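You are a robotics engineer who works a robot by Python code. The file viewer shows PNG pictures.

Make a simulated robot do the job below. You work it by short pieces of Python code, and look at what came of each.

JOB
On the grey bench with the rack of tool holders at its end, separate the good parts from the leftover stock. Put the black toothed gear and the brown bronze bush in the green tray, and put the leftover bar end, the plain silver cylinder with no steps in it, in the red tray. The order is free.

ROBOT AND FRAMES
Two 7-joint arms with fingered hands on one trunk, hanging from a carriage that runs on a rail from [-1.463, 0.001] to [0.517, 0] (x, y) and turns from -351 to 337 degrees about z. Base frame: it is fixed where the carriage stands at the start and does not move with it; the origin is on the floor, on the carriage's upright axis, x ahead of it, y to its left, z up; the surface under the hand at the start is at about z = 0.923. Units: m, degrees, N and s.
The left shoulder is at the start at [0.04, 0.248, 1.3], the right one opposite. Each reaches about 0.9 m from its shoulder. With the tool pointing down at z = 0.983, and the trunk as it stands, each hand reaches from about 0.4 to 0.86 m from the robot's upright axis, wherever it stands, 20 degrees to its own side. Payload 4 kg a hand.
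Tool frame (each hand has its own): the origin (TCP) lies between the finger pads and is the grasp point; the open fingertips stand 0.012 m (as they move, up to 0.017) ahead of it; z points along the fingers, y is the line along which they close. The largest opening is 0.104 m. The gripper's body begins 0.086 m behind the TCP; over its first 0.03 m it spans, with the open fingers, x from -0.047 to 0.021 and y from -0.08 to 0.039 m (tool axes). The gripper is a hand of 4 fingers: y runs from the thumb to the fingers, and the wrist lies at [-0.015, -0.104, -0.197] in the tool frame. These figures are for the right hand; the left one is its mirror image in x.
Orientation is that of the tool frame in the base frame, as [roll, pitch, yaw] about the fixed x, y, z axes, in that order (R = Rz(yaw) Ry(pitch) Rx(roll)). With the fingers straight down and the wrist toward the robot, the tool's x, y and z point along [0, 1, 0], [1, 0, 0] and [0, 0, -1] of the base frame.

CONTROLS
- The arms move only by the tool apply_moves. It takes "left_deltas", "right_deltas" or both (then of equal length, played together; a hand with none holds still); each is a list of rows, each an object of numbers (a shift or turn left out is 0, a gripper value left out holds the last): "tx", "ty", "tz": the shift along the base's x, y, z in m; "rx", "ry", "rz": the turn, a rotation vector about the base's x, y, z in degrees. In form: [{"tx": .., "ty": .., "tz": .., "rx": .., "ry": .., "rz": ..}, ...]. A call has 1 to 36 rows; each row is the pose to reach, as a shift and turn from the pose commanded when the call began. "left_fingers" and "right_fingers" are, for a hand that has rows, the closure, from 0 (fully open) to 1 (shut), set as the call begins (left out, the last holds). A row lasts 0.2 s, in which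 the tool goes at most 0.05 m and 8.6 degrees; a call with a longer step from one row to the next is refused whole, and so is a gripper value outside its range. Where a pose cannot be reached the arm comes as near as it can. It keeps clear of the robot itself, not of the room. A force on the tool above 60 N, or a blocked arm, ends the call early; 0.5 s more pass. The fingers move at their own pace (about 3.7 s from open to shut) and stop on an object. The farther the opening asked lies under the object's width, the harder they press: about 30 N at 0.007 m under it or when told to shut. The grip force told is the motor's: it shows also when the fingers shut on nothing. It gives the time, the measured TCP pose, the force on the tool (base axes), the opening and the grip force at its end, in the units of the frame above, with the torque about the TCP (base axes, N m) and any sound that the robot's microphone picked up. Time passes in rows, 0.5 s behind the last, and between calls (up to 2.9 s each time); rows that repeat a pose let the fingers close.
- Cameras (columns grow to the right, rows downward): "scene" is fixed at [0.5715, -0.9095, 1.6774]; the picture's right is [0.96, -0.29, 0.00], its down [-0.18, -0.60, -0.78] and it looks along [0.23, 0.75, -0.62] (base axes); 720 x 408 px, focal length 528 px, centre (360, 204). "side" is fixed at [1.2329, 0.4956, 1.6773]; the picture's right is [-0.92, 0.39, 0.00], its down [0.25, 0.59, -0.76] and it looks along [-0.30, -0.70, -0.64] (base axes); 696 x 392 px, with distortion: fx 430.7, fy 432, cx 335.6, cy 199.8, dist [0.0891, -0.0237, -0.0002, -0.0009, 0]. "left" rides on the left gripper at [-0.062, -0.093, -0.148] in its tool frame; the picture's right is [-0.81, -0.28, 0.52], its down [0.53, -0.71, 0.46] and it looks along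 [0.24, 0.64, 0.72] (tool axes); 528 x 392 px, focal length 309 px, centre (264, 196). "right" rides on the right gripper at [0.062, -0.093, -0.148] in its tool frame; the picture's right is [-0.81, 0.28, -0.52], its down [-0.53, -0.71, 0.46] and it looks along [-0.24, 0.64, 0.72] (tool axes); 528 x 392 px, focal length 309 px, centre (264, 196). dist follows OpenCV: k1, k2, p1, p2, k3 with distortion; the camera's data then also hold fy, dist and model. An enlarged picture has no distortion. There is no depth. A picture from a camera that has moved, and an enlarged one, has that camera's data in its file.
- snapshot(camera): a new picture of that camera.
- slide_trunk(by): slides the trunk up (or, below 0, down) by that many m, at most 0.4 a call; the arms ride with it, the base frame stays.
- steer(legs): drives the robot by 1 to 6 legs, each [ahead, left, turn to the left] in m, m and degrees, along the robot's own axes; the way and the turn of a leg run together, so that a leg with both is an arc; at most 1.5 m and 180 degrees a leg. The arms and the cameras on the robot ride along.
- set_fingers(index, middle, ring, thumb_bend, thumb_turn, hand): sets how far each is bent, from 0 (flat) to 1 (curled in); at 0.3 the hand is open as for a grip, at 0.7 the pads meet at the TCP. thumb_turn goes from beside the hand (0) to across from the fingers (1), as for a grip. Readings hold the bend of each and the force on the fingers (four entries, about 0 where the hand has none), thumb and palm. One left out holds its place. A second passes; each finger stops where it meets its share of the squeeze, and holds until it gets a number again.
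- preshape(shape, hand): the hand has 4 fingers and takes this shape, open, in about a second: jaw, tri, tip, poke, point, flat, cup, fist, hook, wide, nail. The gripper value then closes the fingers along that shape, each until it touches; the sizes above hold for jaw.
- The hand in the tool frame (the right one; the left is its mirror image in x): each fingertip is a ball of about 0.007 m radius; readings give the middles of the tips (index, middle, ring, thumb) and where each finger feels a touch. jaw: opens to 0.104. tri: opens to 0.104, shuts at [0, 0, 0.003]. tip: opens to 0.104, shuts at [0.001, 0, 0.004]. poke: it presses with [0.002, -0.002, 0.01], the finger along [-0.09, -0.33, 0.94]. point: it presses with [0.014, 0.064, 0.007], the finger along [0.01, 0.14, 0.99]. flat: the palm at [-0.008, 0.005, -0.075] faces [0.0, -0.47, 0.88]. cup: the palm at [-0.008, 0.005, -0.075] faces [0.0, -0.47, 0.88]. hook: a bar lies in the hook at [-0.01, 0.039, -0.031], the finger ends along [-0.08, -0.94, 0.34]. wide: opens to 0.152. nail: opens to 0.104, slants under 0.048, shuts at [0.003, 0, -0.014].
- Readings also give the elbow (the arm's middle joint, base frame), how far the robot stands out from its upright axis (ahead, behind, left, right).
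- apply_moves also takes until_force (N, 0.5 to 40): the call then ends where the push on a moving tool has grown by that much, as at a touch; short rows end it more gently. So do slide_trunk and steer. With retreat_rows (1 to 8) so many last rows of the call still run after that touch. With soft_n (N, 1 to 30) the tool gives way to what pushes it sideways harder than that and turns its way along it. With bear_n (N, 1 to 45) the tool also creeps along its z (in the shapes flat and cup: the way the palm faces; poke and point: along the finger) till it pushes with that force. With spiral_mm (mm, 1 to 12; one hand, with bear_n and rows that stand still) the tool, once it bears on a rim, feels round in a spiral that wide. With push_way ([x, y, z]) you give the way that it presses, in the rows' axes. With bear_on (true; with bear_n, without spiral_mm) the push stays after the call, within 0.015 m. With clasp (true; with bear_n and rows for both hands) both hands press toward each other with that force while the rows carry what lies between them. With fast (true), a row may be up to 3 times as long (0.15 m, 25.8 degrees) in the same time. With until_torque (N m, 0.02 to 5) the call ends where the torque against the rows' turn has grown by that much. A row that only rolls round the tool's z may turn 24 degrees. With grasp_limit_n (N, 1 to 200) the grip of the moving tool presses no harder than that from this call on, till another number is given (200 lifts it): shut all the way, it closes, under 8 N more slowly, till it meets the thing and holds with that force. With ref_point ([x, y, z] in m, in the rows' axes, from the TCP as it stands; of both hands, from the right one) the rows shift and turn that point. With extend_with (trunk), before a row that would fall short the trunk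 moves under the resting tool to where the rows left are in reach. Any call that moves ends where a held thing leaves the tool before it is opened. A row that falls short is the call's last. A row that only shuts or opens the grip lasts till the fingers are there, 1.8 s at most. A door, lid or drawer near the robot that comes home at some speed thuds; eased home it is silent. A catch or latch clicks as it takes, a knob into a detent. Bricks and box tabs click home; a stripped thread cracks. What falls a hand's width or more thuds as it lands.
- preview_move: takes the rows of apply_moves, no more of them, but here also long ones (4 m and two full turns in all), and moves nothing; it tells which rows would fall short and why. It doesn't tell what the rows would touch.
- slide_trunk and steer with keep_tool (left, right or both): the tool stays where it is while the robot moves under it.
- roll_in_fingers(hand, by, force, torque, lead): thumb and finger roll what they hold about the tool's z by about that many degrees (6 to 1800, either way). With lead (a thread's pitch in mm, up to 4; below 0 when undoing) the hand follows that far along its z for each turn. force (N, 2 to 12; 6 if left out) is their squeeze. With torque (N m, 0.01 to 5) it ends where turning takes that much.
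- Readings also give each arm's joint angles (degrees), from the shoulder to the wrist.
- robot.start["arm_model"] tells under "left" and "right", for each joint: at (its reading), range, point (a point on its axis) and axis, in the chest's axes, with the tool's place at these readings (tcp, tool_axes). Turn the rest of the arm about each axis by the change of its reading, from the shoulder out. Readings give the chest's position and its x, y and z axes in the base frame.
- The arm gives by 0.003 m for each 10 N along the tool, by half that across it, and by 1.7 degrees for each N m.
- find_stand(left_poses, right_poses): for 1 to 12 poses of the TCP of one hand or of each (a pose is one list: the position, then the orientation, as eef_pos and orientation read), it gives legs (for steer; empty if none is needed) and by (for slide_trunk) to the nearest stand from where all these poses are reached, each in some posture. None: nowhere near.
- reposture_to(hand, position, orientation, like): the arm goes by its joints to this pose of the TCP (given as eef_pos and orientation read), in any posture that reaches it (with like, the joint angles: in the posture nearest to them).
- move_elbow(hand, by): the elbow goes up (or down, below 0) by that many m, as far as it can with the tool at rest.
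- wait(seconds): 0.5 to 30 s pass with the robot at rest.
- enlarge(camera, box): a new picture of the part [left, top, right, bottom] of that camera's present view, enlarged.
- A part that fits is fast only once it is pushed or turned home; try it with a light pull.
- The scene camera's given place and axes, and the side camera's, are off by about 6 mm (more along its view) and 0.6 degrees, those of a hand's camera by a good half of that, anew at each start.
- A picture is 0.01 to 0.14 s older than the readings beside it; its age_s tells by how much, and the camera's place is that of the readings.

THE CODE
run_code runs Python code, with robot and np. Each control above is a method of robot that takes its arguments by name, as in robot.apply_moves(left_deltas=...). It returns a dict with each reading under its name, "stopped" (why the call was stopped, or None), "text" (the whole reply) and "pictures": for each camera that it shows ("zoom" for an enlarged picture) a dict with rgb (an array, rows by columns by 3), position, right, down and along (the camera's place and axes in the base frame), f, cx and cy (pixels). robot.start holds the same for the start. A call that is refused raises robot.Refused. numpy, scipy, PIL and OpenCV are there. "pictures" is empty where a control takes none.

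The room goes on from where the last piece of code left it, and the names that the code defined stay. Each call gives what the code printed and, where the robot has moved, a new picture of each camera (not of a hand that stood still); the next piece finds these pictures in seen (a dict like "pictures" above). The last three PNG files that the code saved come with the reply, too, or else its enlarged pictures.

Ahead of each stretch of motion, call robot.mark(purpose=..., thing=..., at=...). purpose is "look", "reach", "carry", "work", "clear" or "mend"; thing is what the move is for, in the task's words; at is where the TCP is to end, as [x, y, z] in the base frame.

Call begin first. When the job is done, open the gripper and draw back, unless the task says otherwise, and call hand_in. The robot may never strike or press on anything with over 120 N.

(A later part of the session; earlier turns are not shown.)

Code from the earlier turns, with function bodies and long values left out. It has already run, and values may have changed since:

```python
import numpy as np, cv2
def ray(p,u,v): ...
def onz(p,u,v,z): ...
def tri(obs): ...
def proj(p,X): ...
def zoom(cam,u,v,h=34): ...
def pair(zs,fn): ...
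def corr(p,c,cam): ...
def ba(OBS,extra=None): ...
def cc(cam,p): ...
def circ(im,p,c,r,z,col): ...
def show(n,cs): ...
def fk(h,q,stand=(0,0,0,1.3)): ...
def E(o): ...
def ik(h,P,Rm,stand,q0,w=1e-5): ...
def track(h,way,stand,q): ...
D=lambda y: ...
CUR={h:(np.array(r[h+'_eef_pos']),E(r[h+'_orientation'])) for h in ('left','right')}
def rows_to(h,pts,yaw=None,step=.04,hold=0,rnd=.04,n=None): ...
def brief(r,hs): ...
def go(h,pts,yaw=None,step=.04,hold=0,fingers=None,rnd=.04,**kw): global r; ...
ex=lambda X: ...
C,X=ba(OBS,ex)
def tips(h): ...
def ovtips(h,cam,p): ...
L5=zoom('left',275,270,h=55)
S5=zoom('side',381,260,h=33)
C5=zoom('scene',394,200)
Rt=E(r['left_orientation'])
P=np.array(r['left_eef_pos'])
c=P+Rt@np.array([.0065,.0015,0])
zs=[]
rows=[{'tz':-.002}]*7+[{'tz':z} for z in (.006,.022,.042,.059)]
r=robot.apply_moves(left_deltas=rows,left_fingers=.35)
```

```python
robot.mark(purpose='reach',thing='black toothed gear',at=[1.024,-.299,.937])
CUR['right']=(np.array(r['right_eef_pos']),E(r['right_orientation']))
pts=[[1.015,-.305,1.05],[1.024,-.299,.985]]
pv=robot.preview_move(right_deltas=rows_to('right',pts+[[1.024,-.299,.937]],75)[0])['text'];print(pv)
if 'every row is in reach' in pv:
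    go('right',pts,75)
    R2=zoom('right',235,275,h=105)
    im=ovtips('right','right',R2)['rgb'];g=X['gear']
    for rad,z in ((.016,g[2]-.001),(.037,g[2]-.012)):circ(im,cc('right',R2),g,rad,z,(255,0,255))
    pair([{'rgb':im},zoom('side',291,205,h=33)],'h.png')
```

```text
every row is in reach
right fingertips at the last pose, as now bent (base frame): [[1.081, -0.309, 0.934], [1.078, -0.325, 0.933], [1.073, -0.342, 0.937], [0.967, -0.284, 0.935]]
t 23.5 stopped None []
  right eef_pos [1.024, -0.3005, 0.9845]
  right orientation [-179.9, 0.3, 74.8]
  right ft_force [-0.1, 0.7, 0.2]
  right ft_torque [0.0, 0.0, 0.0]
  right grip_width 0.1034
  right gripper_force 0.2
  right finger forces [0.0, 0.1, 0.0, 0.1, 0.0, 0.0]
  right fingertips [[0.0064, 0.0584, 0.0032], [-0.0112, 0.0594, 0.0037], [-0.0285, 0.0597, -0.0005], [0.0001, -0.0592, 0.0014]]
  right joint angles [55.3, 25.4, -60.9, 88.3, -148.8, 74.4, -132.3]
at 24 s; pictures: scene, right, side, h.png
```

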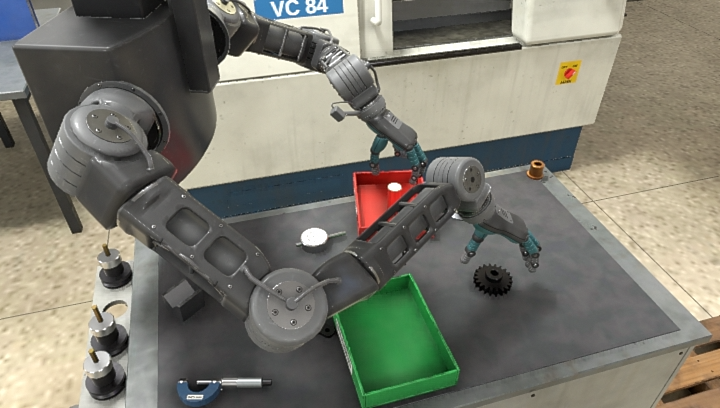

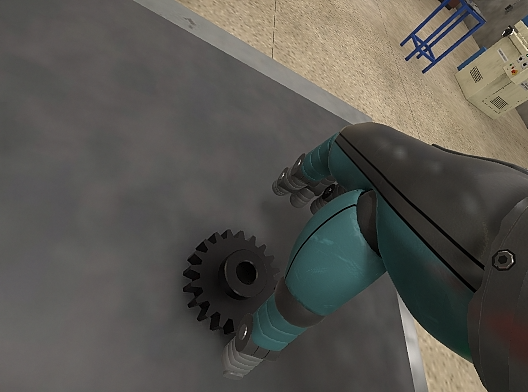

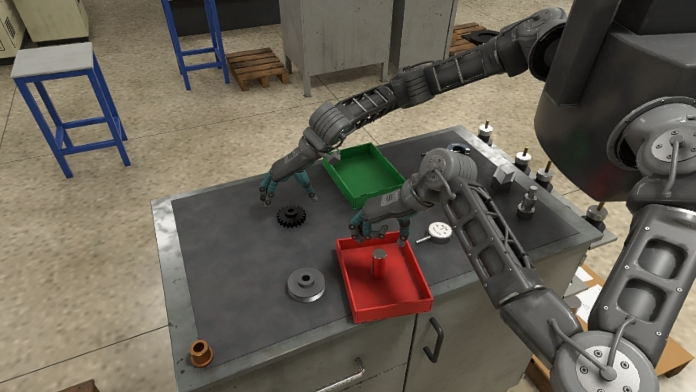

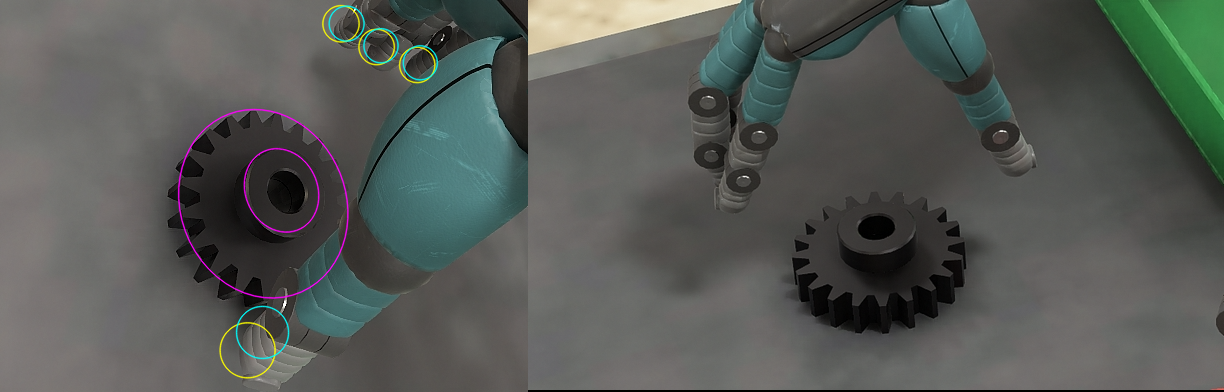

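```python
print(onz(cc('right',R2),286,190,.9505),onz(R2,286,190,.9505))
go('right',[[1.024,-.299,.938]],75,step=.02)
R2=zoom('right',255,275,h=105)
im=ovtips('right','right',R2)['rgb'];g=X['gear']
for rad,z in ((.016,g[2]-.001),(.037,g[2]-.012)):circ(im,cc('right',R2),g,rad,z,(255,0,255))
pair([{'rgb':im},zoom('side',291,212,h=33)],'h.png');pair([zoom('scene',492,275)],'s.png')
```

```text
[ 1.0205 -0.3048  0.9505] [ 1.0239 -0.3083  0.9505]
t 24.7 stopped None []
  right eef_pos [1.0246, -0.2996, 0.9397]
  right orientation [-179.9, 0.3, 74.8]
  right ft_force [0.4, 0.0, -0.5]
  right ft_torque [-0.02, -0.02, -0.02]
  right grip_width 0.1034
  right gripper_force 0.1
  right finger forces [0.0, 0.0, 0.1, 0.1, 0.1, 0.0]
  right fingertips [[0.0064, 0.0584, 0.0032], [-0.0112, 0.0594, 0.0037], [-0.0285, 0.0597, -0.0005], [0.0001, -0.0592, 0.0014]]
  right joint angles [52.8, 24.7, -63.3, 84.7, -151.4, 69.1, -131.1]
at 25 s; pictures: scene, right, side, h.png, s.png
```

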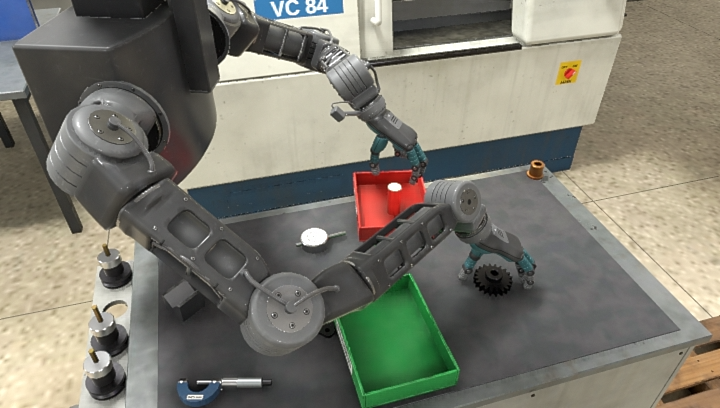

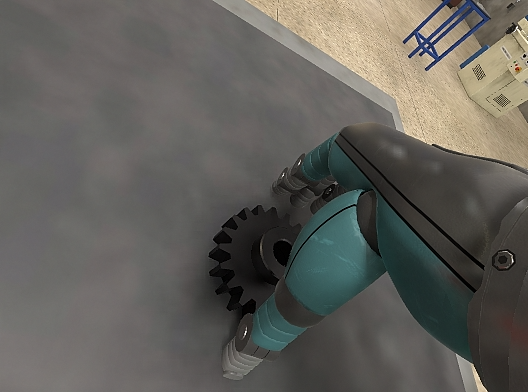

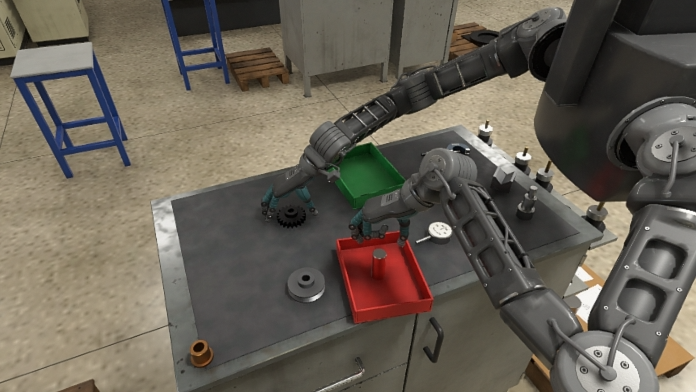

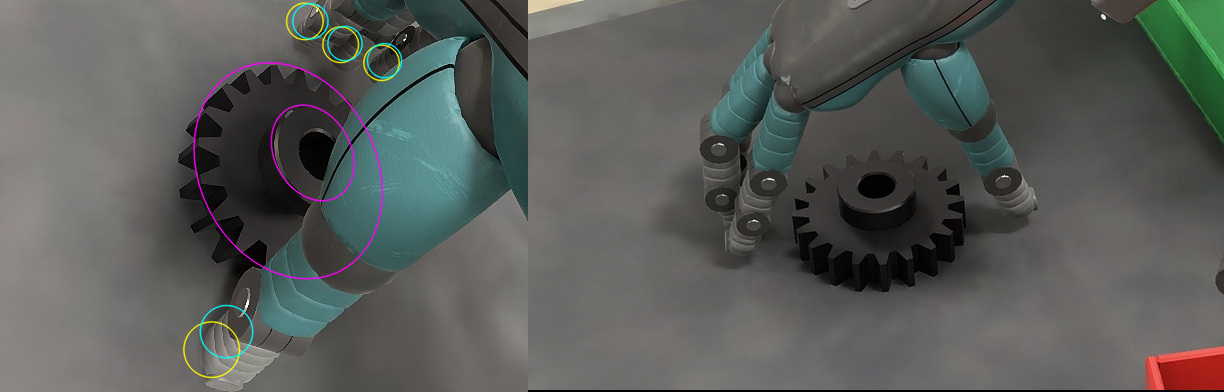

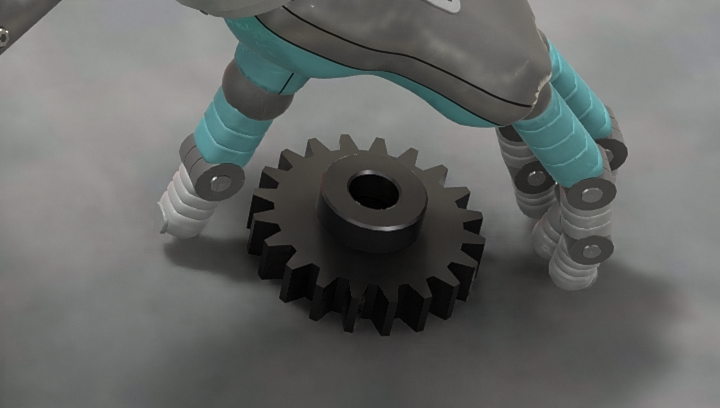

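```python
go('right',[[1.0235,-.2995,.9345]],75,hold=7,fingers=1,grasp_limit_n=25)
print([l for l in r['text'].split('\n') if 'touch' in l])
pair([zoom('scene',492,275),zoom('side',291,212,h=33)],'h.png')
```

```text
t 26.9 stopped None []
  right eef_pos [1.0243, -0.3013, 0.9358]
  right orientation [-179.8, 0.3, 74.8]
  right ft_force [-1.3, 0.8, 1.2]
  right ft_torque [0.03, 0.07, 0.04]
  right grip_width 0.0631
  right gripper_force 25.5
  right finger forces [14.4, 7.5, 0.4, 0.0, 23.6, 0.0]
  right fingertips [[0.0056, 0.0409, 0.003], [-0.0122, 0.0419, 0.0041], [-0.0266, 0.0354, 0.0001], [-0.0006, -0.0388, 0.0025]]
  right joint angles [52.5, 24.9, -63.5, 84.6, -151.4, 68.7, -131.1]
['right_touch: [[0.0047, 0.0375, 0.0036], [-0.01, 0.0376, 0.0039], [-0.0229, 0.0318, 0.0001], [0.0008, -0.0349, 0.0035]]']
at 27 s; pictures: scene, right, side, h.png
```

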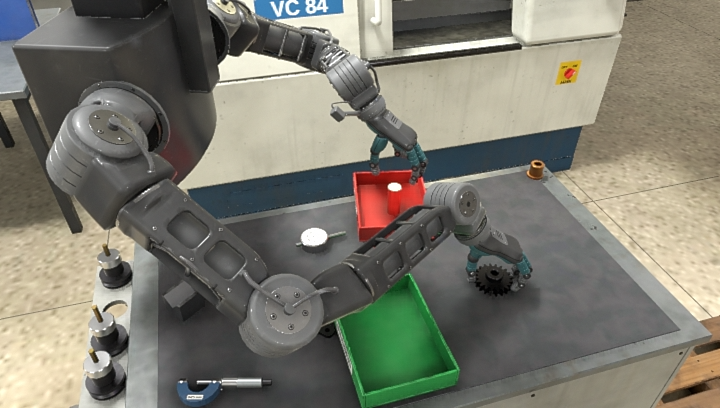

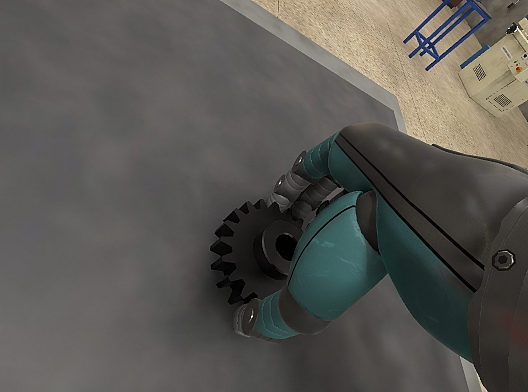

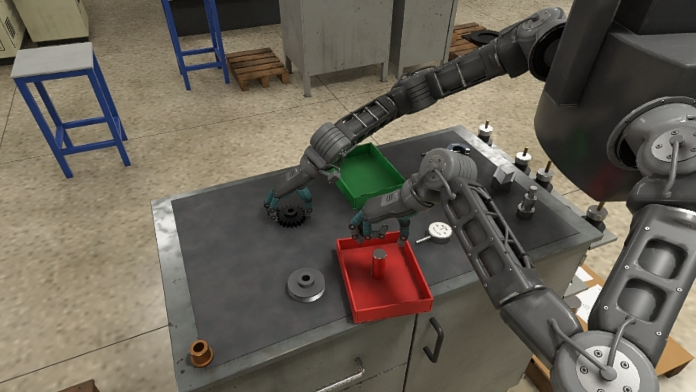

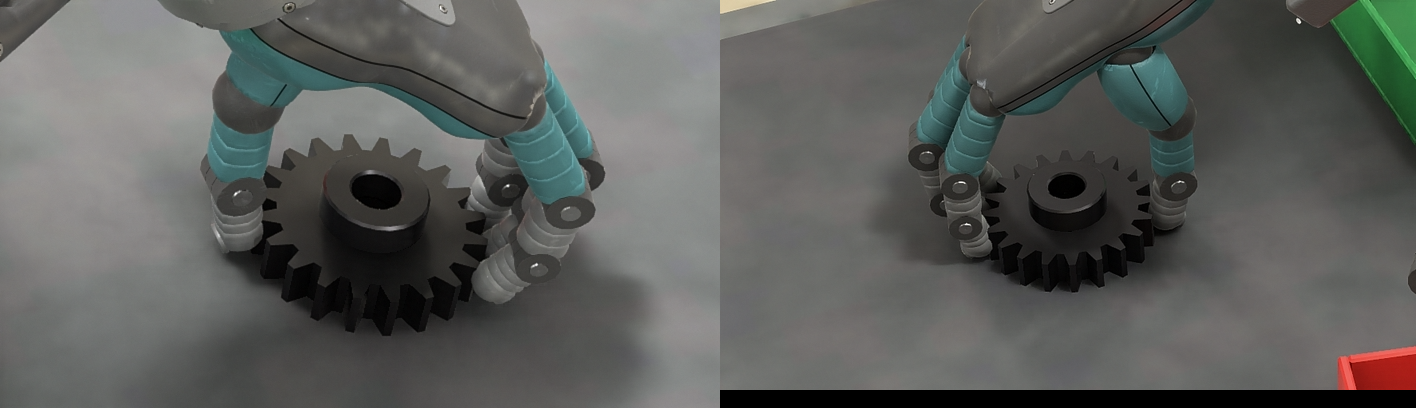

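```python
robot.mark(purpose='carry',thing='black toothed gear',at=[.777,-.414,.939])
pts=[[1.0235,-.2995,1.012],[.777,-.414,1.012],[.777,-.414,.958]]
pv=robot.preview_move(right_deltas=rows_to('right',pts,70,step=.03,rnd=.03)[0])['text'];print(pv)
if 'every row is in reach' in pv:
    go('right',pts,70,step=.03,rnd=.03)
    pair([zoom('scene',394,338,h=70),zoom('side',365,170,h=42)],'h.png')
```

```text
every row is in reach
right fingertips at the last pose, as now bent (base frame): [[0.817, -0.423, 0.954], [0.812, -0.44, 0.954], [0.801, -0.452, 0.958], [0.74, -0.401, 0.955]]
t 31.2 stopped None []
  right eef_pos [0.7765, -0.4137, 0.9571]
  right orientation [-179.8, 0.0, 70.2]
  right ft_force [0.6, 0.1, -5.3]
  right ft_torque [0.03, 0.01, -0.03]
  right grip_width 0.0612
  right gripper_force 25.1
  right finger forces [14.5, 7.6, 1.1, 0.0, 23.0, 0.0]
  right fingertips [[0.0072, 0.041, 0.0039], [-0.0109, 0.0422, 0.0038], [-0.0272, 0.0355, 0.0009], [0.0007, -0.04, 0.0024]]
  right joint angles [30.6, 73.9, -53.9, 131.1, -147.7, 62.9, -117.2]
at 31 s; pictures: scene, right, side, h.png
```

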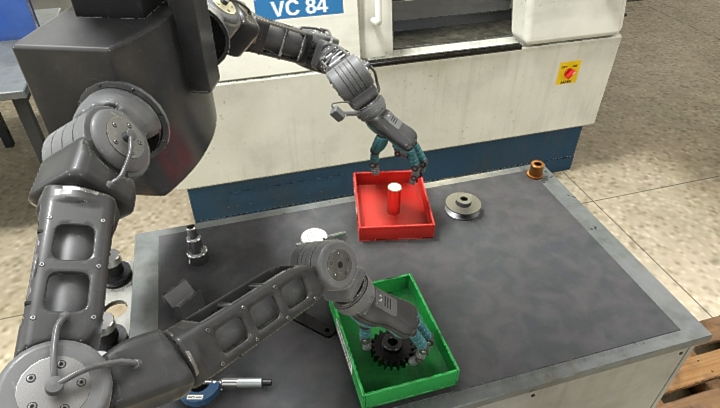

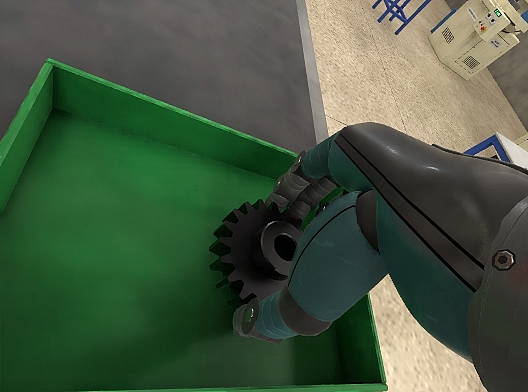

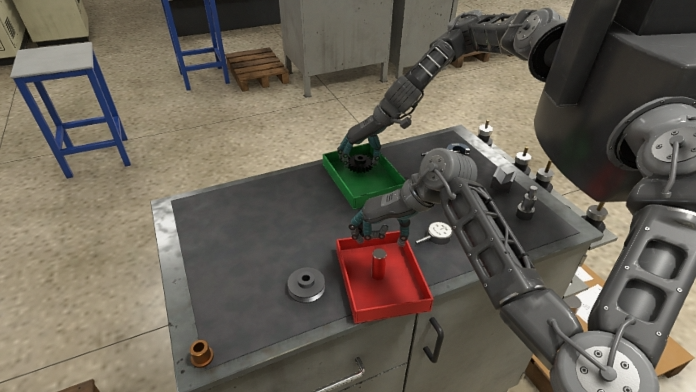

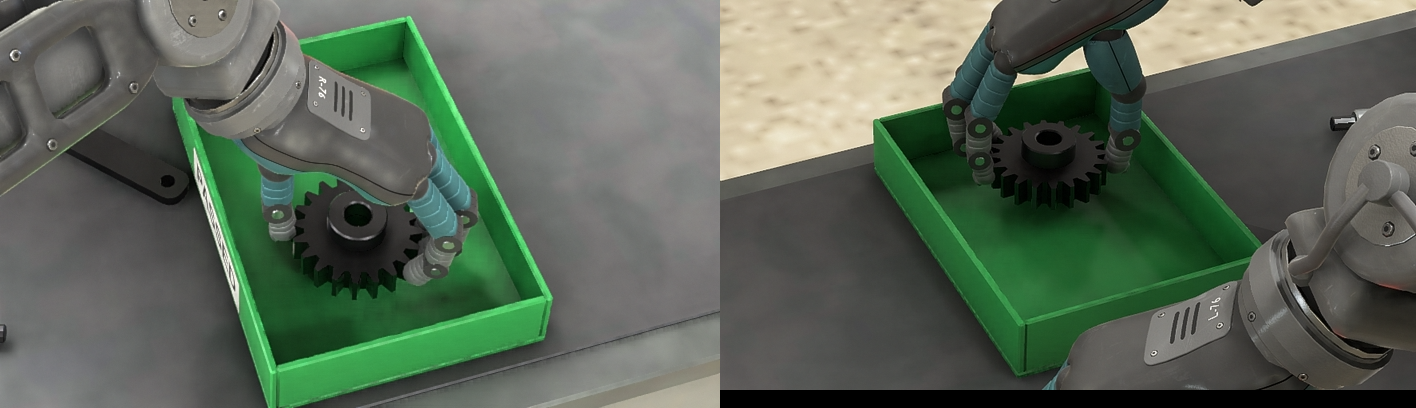

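```python
go('right',[[.777,-.414,.932]],70,step=.004,until_force=5)
```

```text
t 33.3 stopped stopped in row 8 (right hand): the force on the tool changed by as much as was asked; the commanded pose now lies on the row's line, as far along as the tool got []
  right eef_pos [0.7772, -0.4142, 0.9387]
  right orientation [-179.7, 0.0, 70.1]
  right ft_force [-0.5, -0.1, -4.6]
  right ft_torque [0.04, 0.02, -0.03]
  right grip_width 0.0613
  right gripper_force 25.8
  right finger forces [14.4, 8.1, 1.2, 0.1, 23.6, 0.1]
  right fingertips [[0.0072, 0.041, 0.0039], [-0.0113, 0.042, 0.004], [-0.0273, 0.0342, -0.0001], [0.0007, -0.04, 0.0024]]
  right joint angles [29.3, 72.6, -55.0, 129.3, -150.1, 61.5, -116.7]
at 33 s; pictures: scene, right, side
```

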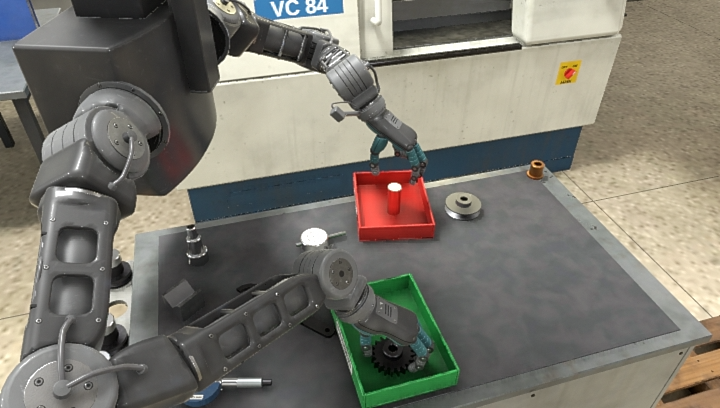

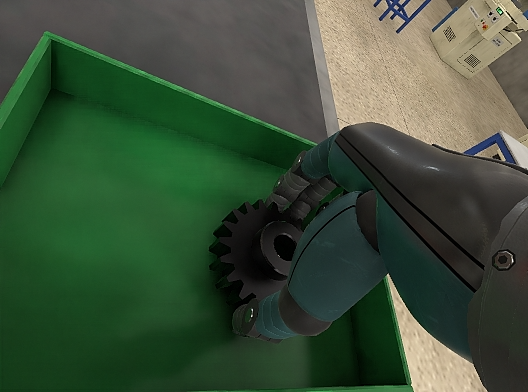

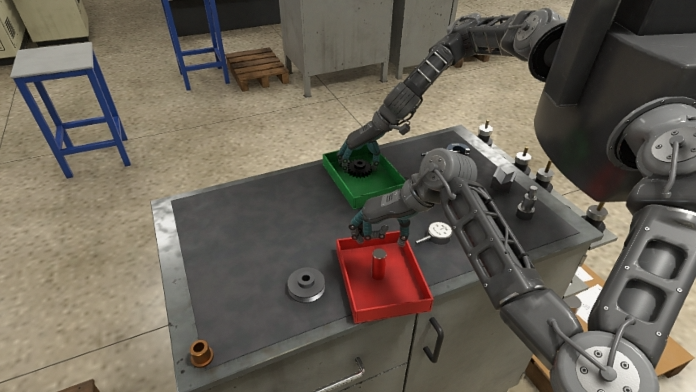

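```python
robot.mark(purpose='clear',thing='black toothed gear',at=[.78,-.60,1.13])
p0=CUR['right'][0]
rows,end=rows_to('right',[[p0[0],p0[1],1.04],[.78,-.60,1.13]],62,step=.04,rnd=.04)
rows=[{'tz':-.001}]*6+rows
pv=robot.preview_move(right_deltas=rows)['text'];print(pv)
if 'every row is in reach' in pv:
    r=robot.apply_moves(right_deltas=rows,right_fingers=.16);CUR['right']=end;brief(r,['right'])
    pair([zoom('side',365,170,h=42),zoom('side',201,353,h=33)],'h.png')
print(robot.preview_move(left_deltas=rows_to('left',[[1.294,-.0075,1.035],[1.294,-.0075,.947]],62)[0])['text'])
```

```text
every row is in reach
right fingertips at the last pose, as now bent (base frame): [[0.819, -0.613, 1.127], [0.811, -0.629, 1.127], [0.797, -0.64, 1.131], [0.744, -0.581, 1.128]]
t 37.1 stopped None []
  right eef_pos [0.7785, -0.599, 1.1315]
  right orientation [179.9, -0.1, 62.1]
  right ft_force [0.1, 0.3, 0.4]
  right ft_torque [-0.02, -0.04, -0.02]
  right grip_width 0.0862
  right gripper_force 0.0
  right finger forces [0.0, 0.0, 0.1, 0.1, 0.0, 0.0]
  right fingertips [[0.0063, 0.0515, 0.0041], [-0.0109, 0.0511, 0.004], [-0.029, 0.0509, 0.0002], [0.0004, -0.0515, 0.0033]]
  right joint angles [43.8, 87.9, -38.3, 114.2, -110.3, 64.7, -143.4]
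every row is in reach
left fingertips at the last pose, as now bent (base frame): [[1.326, -0.033, 0.943], [1.335, -0.017, 0.943], [1.3, 0.02, 1.003], [1.257, 0.014, 0.944]]
at 37 s; pictures: scene, right, side, h.png
```

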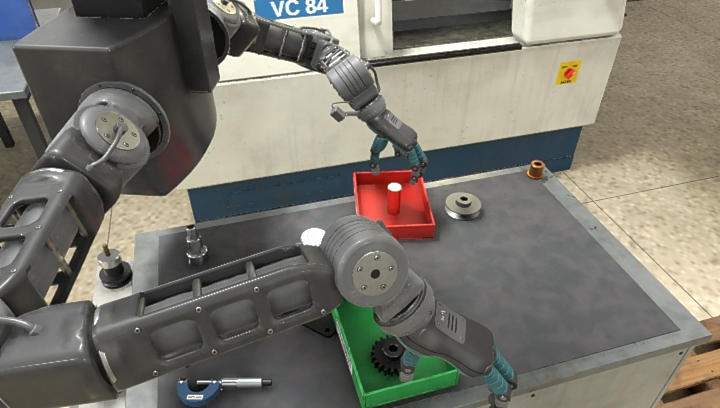

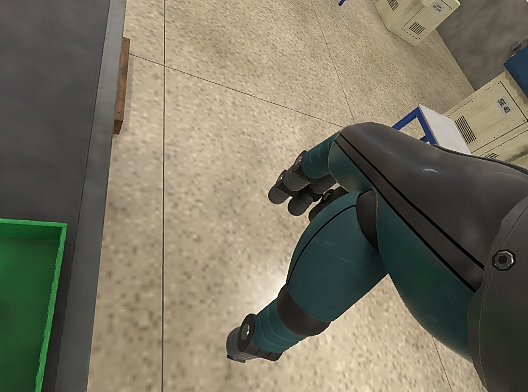

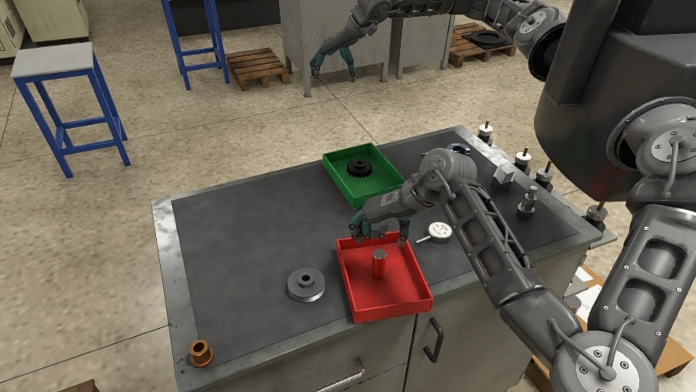

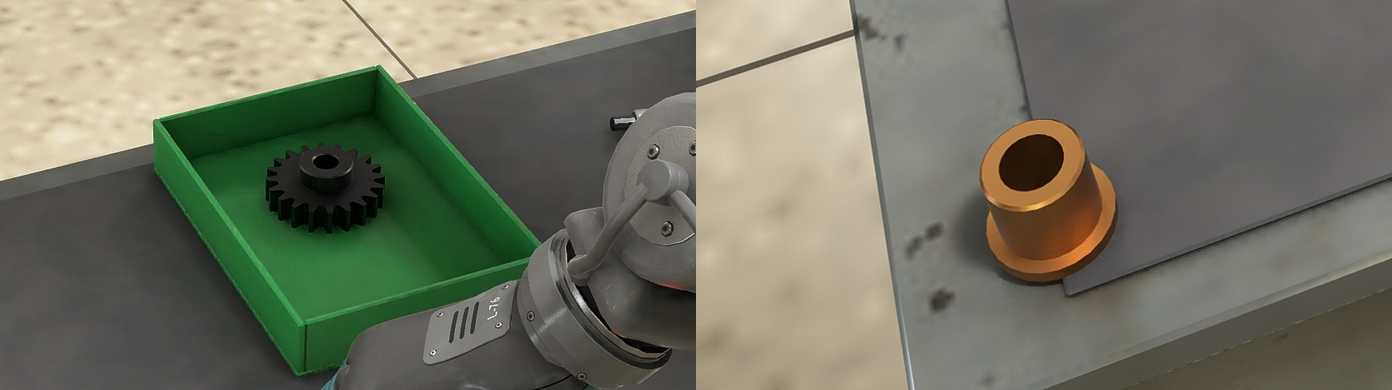

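```python
robot.mark(purpose='reach',thing='brown bronze bush',at=[1.294,-.0075,.946])
go('left',[[1.29,-.008,1.04],[1.294,-.0075,.99]],62,step=.045)
def bushview():
    L=zoom('left',290,275,h=95);im=ovtips('left','left',L)['rgb'];g=X['bush']
    for rad,z in ((.016,g[2]-.001),(.02,g[2]-.031)):circ(im,cc('left',L),g,rad,z,(255,0,255))
    pair([{'rgb':im},zoom('side',201,353,h=33)],'h.png');pair([zoom('scene',536,170)],'s.png');return L
L6=bushview()
```

```text
t 40.3 stopped None []
  left eef_pos [1.2939, -0.0061, 0.9883]
  left orientation [-179.9, -0.2, 62.0]
  left ft_force [0.3, -0.2, -0.8]
  left ft_torque [-0.03, 0.03, 0.02]
  left grip_width 0.067
  left gripper_force 0.0
  left finger forces [0.1, 0.1, 0.1, 0.0, 0.0, 0.1]
  left fingertips [[-0.0089, 0.0409, 0.0042], [0.0091, 0.0412, 0.0039], [0.0252, -0.0071, -0.0562], [-0.0005, -0.0419, 0.0033]]
  left joint angles [67.8, 22.6, -52.3, 39.0, 53.7, -53.8, 2.5]
at 40 s; pictures: scene, left, side, h.png, s.png
```

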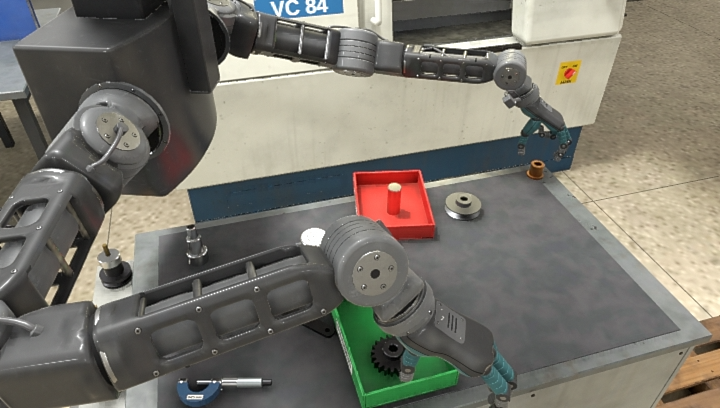

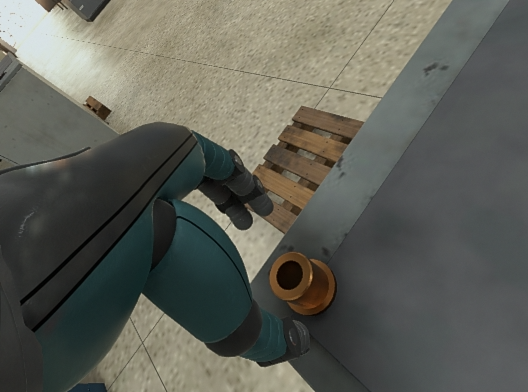

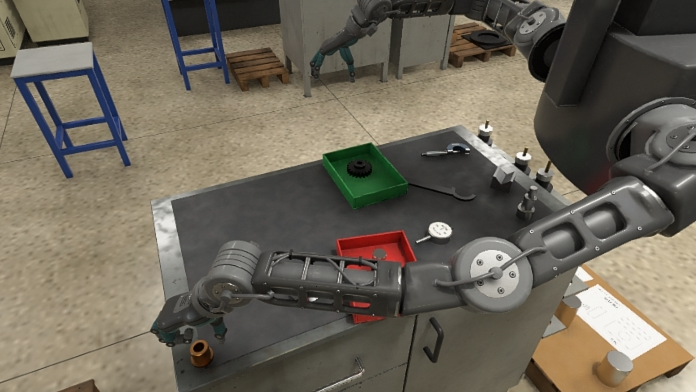

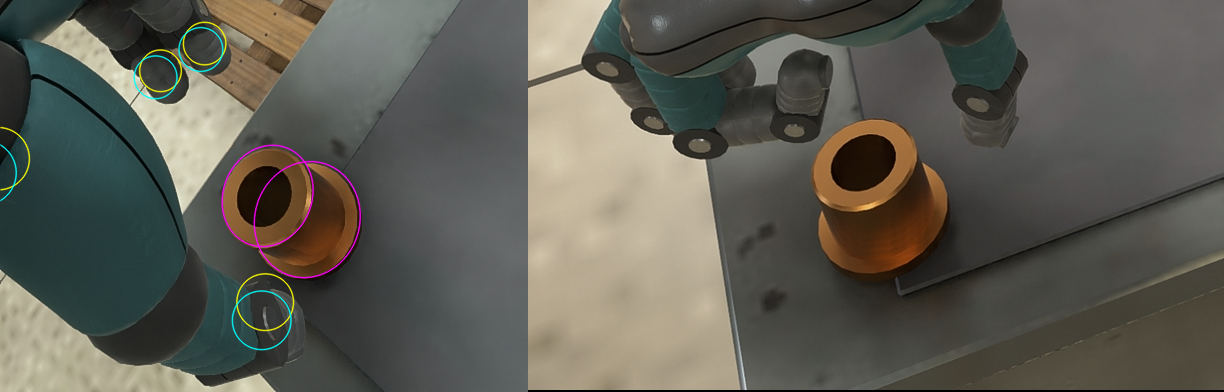

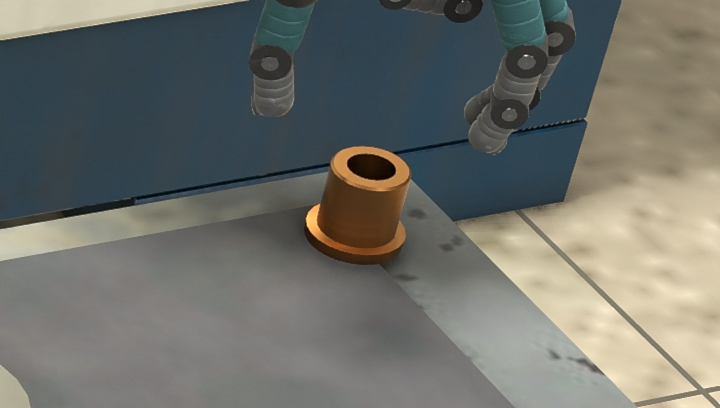

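```python
print(onz(cc('left',L6),264,196,X['bush'][2]))
go('left',[[1.294,-.0085,.947]],62,step=.02)
L6=bushview()
```

```text
[ 1.2929 -0.0075  0.9559]
t 41.4 stopped None []
  left eef_pos [1.2947, -0.0072, 0.9464]
  left orientation [-180.0, -0.1, 62.0]
  left ft_force [0.2, 0.6, 0.3]
  left ft_torque [0.01, 0.02, -0.02]
  left grip_width 0.067
  left gripper_force 0.1
  left finger forces [0.1, 0.0, 0.0, 0.0, 0.1, 0.1]
  left fingertips [[-0.0089, 0.0409, 0.0042], [0.0091, 0.0412, 0.0039], [0.0252, -0.0071, -0.0562], [-0.0005, -0.0419, 0.0033]]
  left joint angles [66.5, 18.8, -51.5, 31.0, 54.2, -48.4, -1.7]
at 41 s; pictures: scene, left, side, h.png, s.png
```

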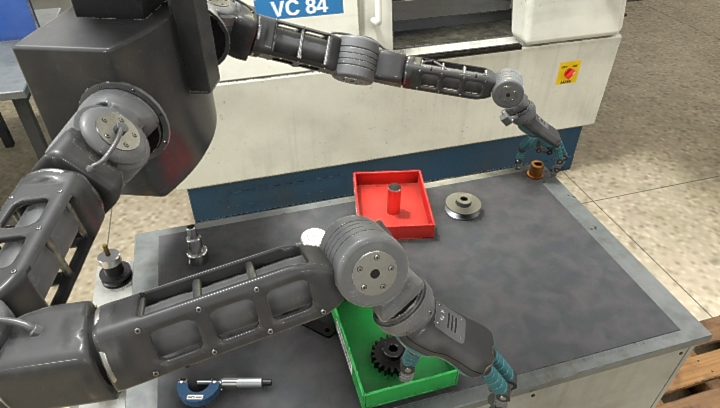

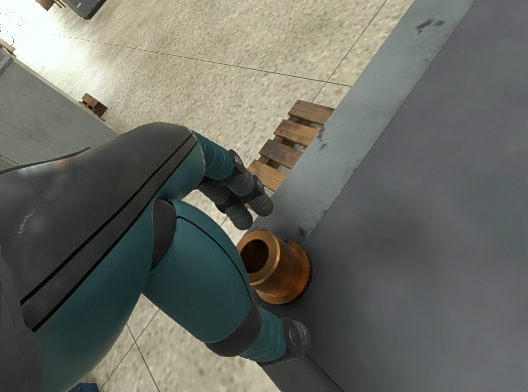

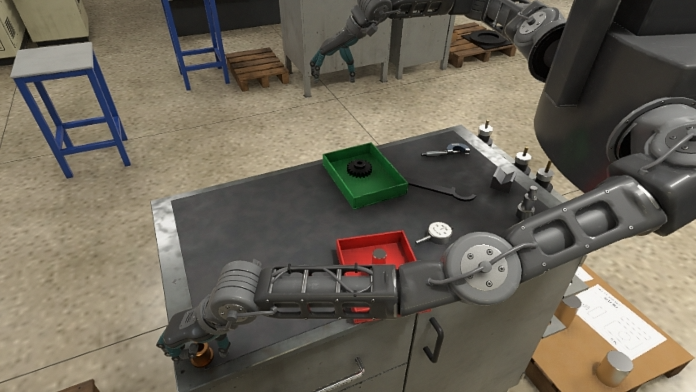

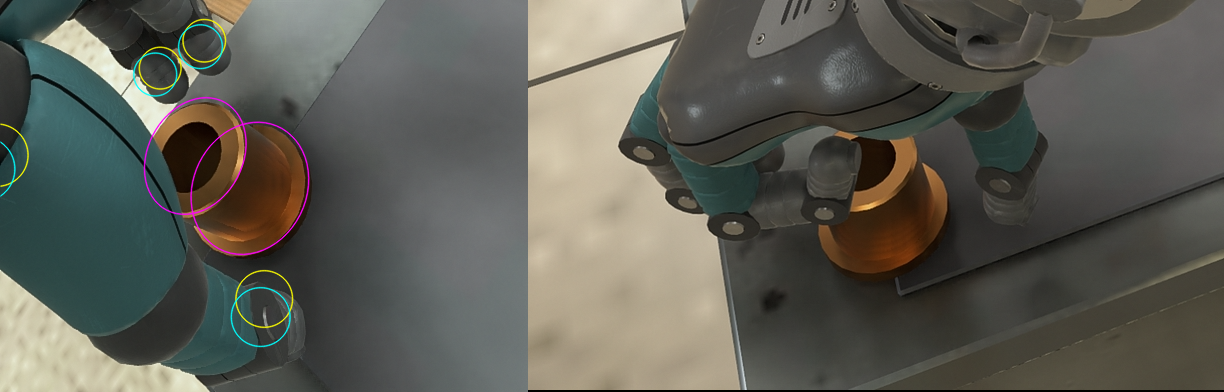

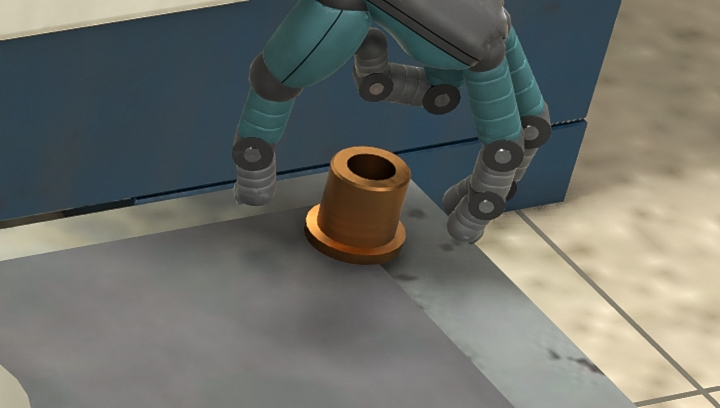

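```python
go('left',[[1.2935,-.009,.9465]],62,hold=7,fingers=1,grasp_limit_n=14)
print([l for l in r['text'].split('\n') if 'touch' in l])
L6=bushview()
pts=[[1.2935,-.009,1.03],[1.08,-.22,1.04],[.783,-.326,1.03],[.783,-.326,.966]]
print(robot.preview_move(left_deltas=rows_to('left',pts,52,step=.04)[0])['text'])
st=(.4565,0,-20.7,1.3)
track('left',[('a',pts[0],D(62)),('b',pts[1],D(57)),('c',pts[2],D(52)),('d',[.783,-.326,.949],D(52))],st,r['left_joint angles'])
```

```text
t 45.0 stopped None []
  left eef_pos [1.295, -0.0064, 0.9471]
  left orientation [-180.0, -0.2, 62.0]
  left ft_force [0.5, -0.6, 1.1]
  left ft_torque [0.01, -0.03, -0.01]
  left grip_width 0.0276
  left gripper_force 9.9
  left finger forces [4.2, 5.3, 0.1, 0.1, 9.2, 0.0]
  left fingertips [[-0.0086, 0.0183, 0.0037], [0.0085, 0.019, 0.0045], [0.0252, -0.0053, -0.0661], [-0.0015, -0.0257, 0.0026]]
  left joint angles [66.2, 19.2, -51.6, 31.9, 54.0, -48.6, -1.2]
['left_touch: [[-0.0059, 0.0138, 0.0048], [0.0069, 0.0137, 0.0049], -, [-0.001, -0.0187, 0.0046]]']
every row is in reach
left fingertips at the last pose, as now bent (base frame): [[0.793, -0.343, 0.962], [0.804, -0.329, 0.962], [0.794, -0.301, 1.032], [0.763, -0.31, 0.963]]
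  left a [ 69.  23. -48.  43.  50. -59.   3.] err 0.0000 worst 0.0000 mg 41 elbow [0.89 0.21 1.21]
  left b [ 72.  19. -73.  79.  44. -70.  47.] err 0.0000 worst 0.0000 mg 42 elbow [0.89 0.18 1.21]
  left c [ 76.  -2. -91.  98.  40. -87.  83.] err 0.0000 worst 0.0000 mg 21 elbow [0.86 0.07 1.22]
  left d [ 69.  -2. -97.  93.  32. -81.  85.] err 0.0000 worst 0.0000 mg 21 elbow [0.85 0.07 1.18]
at 45 s; pictures: scene, left, side, h.png, s.png
```

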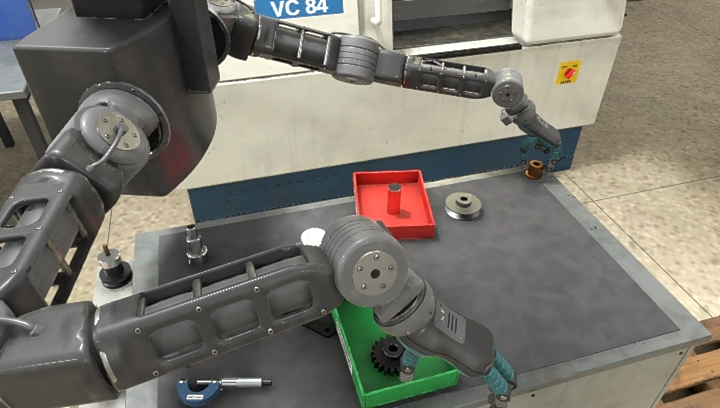

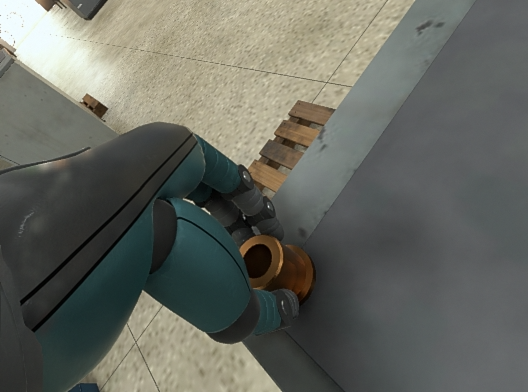

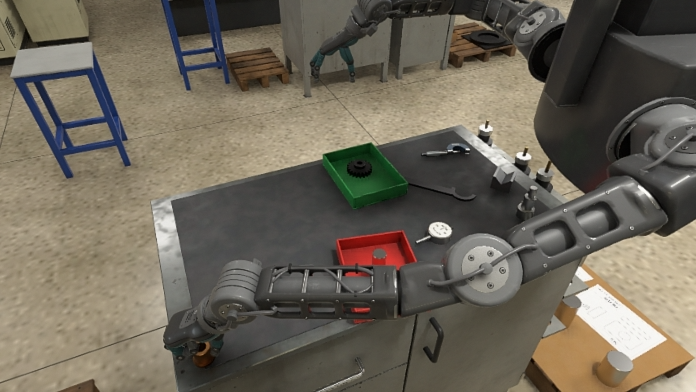

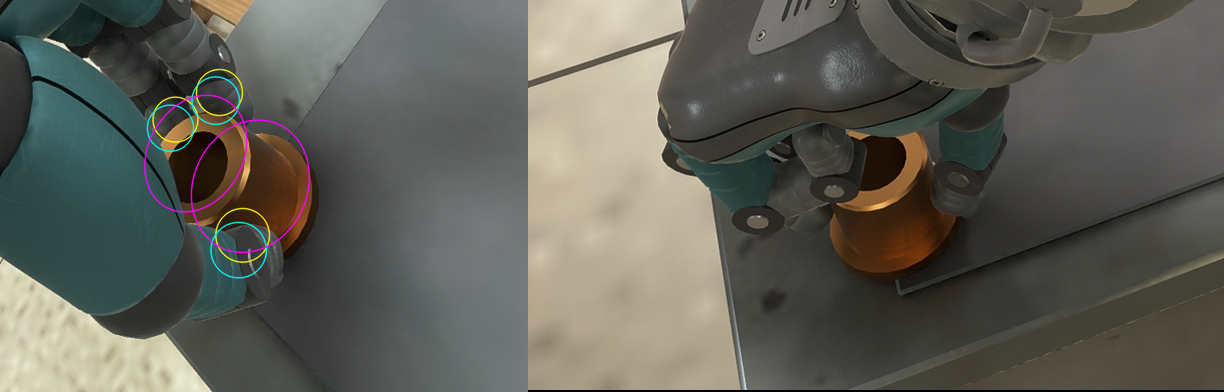

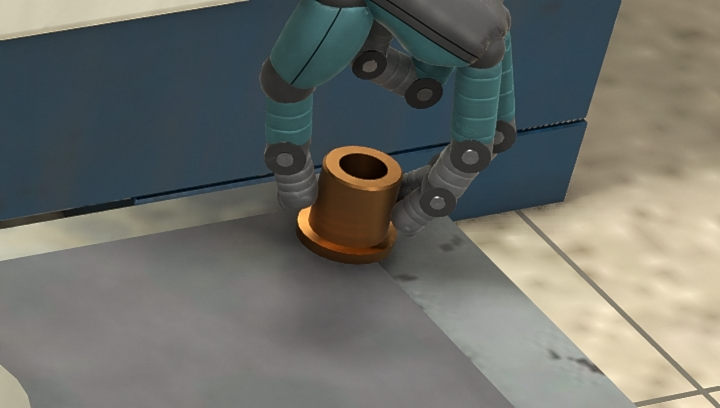

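```python
robot.mark(purpose='carry',thing='brown bronze bush',at=[.787,-.328,.95])
pts=[[1.2935,-.009,1.035],[.787,-.328,1.035],[.787,-.328,.97]]
pv=robot.preview_move(left_deltas=rows_to('left',pts,52,step=.04)[0])['text'];print(pv)
if 'every row is in reach' in pv:
    go('left',pts,52,step=.04);print(r['left_elbow'])
    pair([zoom('scene',394,338,h=70),zoom('side',365,170,h=42)],'h.png')
```

```text
every row is in reach
left fingertips at the last pose, as now bent (base frame): [[0.797, -0.345, 0.966], [0.808, -0.331, 0.966], [0.798, -0.303, 1.036], [0.767, -0.312, 0.967]]
t 50.5 stopped None []
  left eef_pos [0.7876, -0.3264, 0.9677]
  left orientation [179.9, -0.1, 52.4]
  left ft_force [0.5, 0.8, -1.5]
  left ft_torque [-0.01, -0.03, -0.03]
  left grip_width 0.0251
  left gripper_force 14.1
  left finger forces [6.0, 8.4, 0.0, 0.0, 13.1, 0.1]
  left fingertips [[-0.0088, 0.0184, 0.0044], [0.0085, 0.019, 0.0045], [0.0252, -0.0053, -0.0661], [-0.0005, -0.0245, 0.003]]
  left joint angles [60.1, -1.6, -85.9, 94.3, 24.5, -87.0, 75.0]
[0.8288, 0.0815, 1.1422]
at 51 s; pictures: scene, left, side, h.png
```

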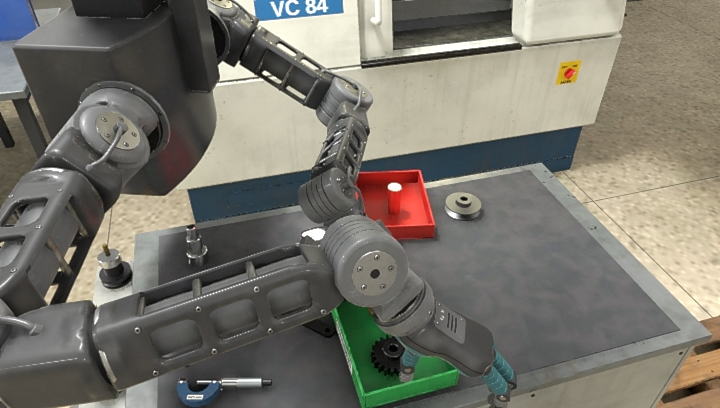

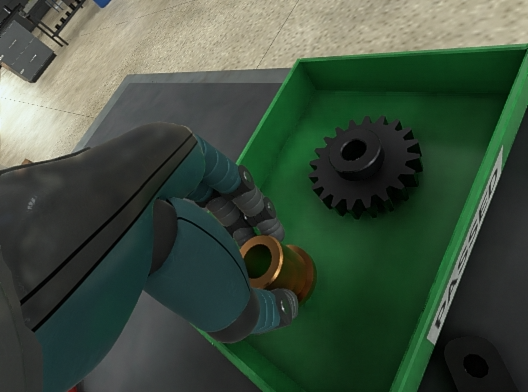

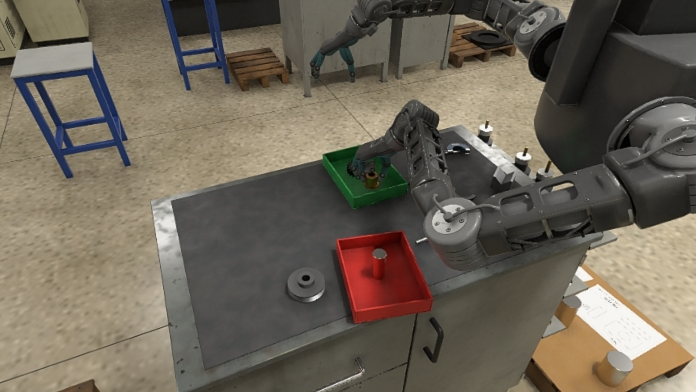

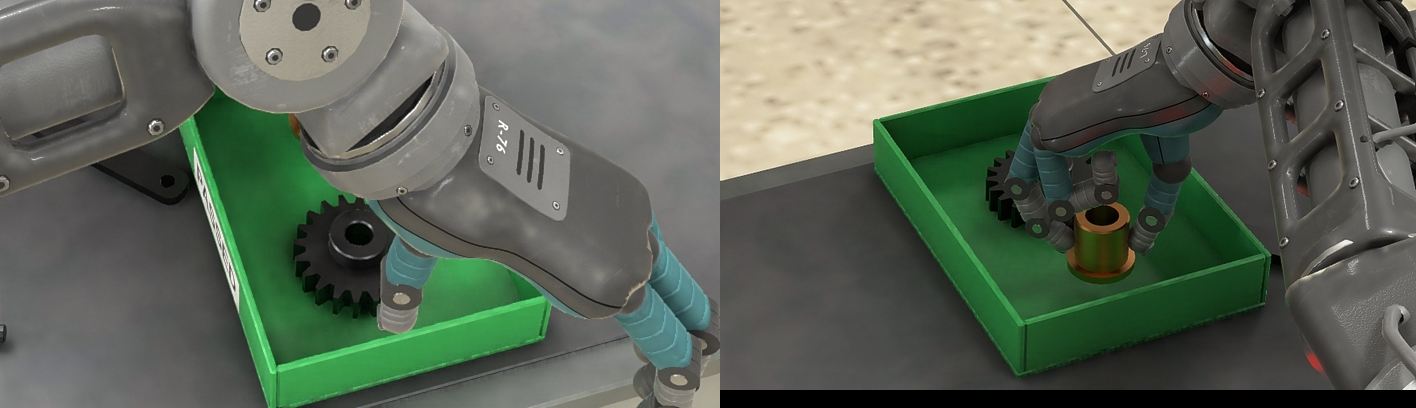

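```python
go('left',[[.787,-.328,.943]],52,step=.004,until_force=3)
```

```text
t 52.8 stopped stopped in row 9 (left hand): the force on the tool changed by as much as was asked; the commanded pose now lies on the row's line, as far along as the tool got []
  left eef_pos [0.7867, -0.326, 0.9508]
  left orientation [179.9, -0.1, 52.4]
  left ft_force [0.5, -0.3, -0.7]
  left ft_torque [0.0, 0.0, 0.01]
  left grip_width 0.0253
  left gripper_force 14.3
  left finger forces [5.9, 8.5, 0.1, 0.0, 13.7, 0.1]
  left fingertips [[-0.0088, 0.0184, 0.0044], [0.0084, 0.0182, 0.0044], [0.0252, -0.0053, -0.0661], [-0.0004, -0.0258, 0.0037]]
  left joint angles [58.7, -1.5, -86.9, 93.2, 23.0, -85.5, 75.3]
at 53 s; pictures: scene, left, side
```

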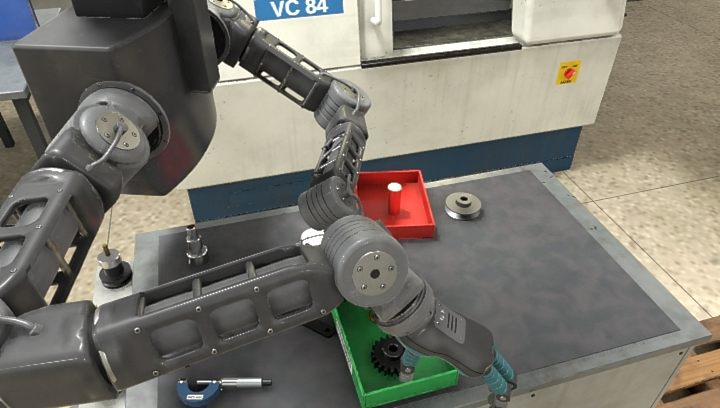

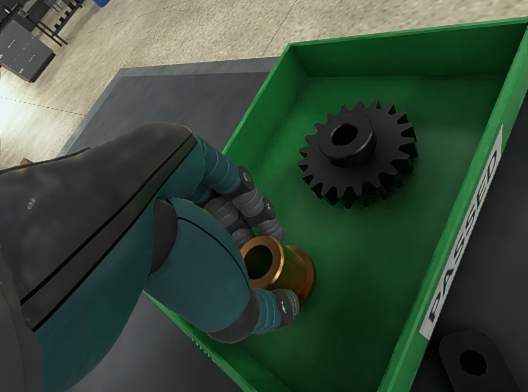

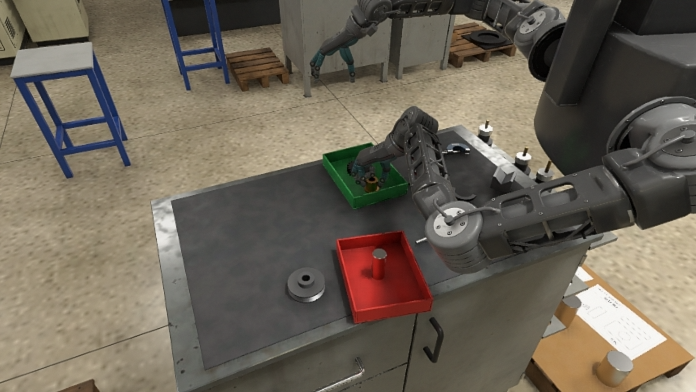

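```python
robot.mark(purpose='clear',thing='brown bronze bush',at=[.86,-.25,1.14])
p0=CUR['left'][0]
rows=[{'tz':-.0005}]*6+[{'tz':z} for z in (.008,.025,.048,.07)]
r=robot.apply_moves(left_deltas=rows,left_fingers=.48);brief(r,['left'])
if not r['stopped']:
    CUR['left']=(p0+[0,0,.07],CUR['left'][1])
    go('left',[[.86,-.25,1.14]],None,step=.025,fingers=0)
pair([zoom('side',365,175,h=42),zoom('side',384,275,h=56)],'h.png')
```

```text
t 56.1 stopped None []
  left eef_pos [0.7865, -0.3268, 1.0202]
  left orientation [179.9, -0.1, 52.4]
  left ft_force [0.7, 0.3, -0.1]
  left ft_torque [-0.01, 0.0, 0.03]
  left grip_width 0.055
  left gripper_force 0.1
  left finger forces [0.0, 0.0, 0.0, 0.0, 0.1, 0.1]
  left fingertips [[-0.0087, 0.0337, 0.0039], [0.0087, 0.0341, 0.0046], [0.025, -0.0074, -0.0551], [-0.0003, -0.035, 0.0029]]
  left joint angles [66.7, -2.0, -84.1, 97.2, 31.1, -90.8, 75.9]
t 58.3 stopped None []
  left eef_pos [0.8618, -0.2481, 1.1415]
  left orientation [179.9, -0.1, 52.3]
  left ft_force [0.5, -0.2, 0.8]
  left ft_torque [-0.03, 0.02, 0.0]
  left grip_width 0.0959
  left gripper_force 0.0
  left finger forces [0.0, 0.0, 0.0, 0.0, 0.0, 0.1]
  left fingertips [[-0.0089, 0.0591, 0.0031], [0.0094, 0.0593, 0.0039], [0.025, -0.0074, -0.0551], [0.0, -0.0603, 0.0012]]
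  left joint angles [74.0, 12.1, -69.9, 108.9, 43.7, -97.8, 66.1]
at 58 s; pictures: scene, left, side, h.png
```

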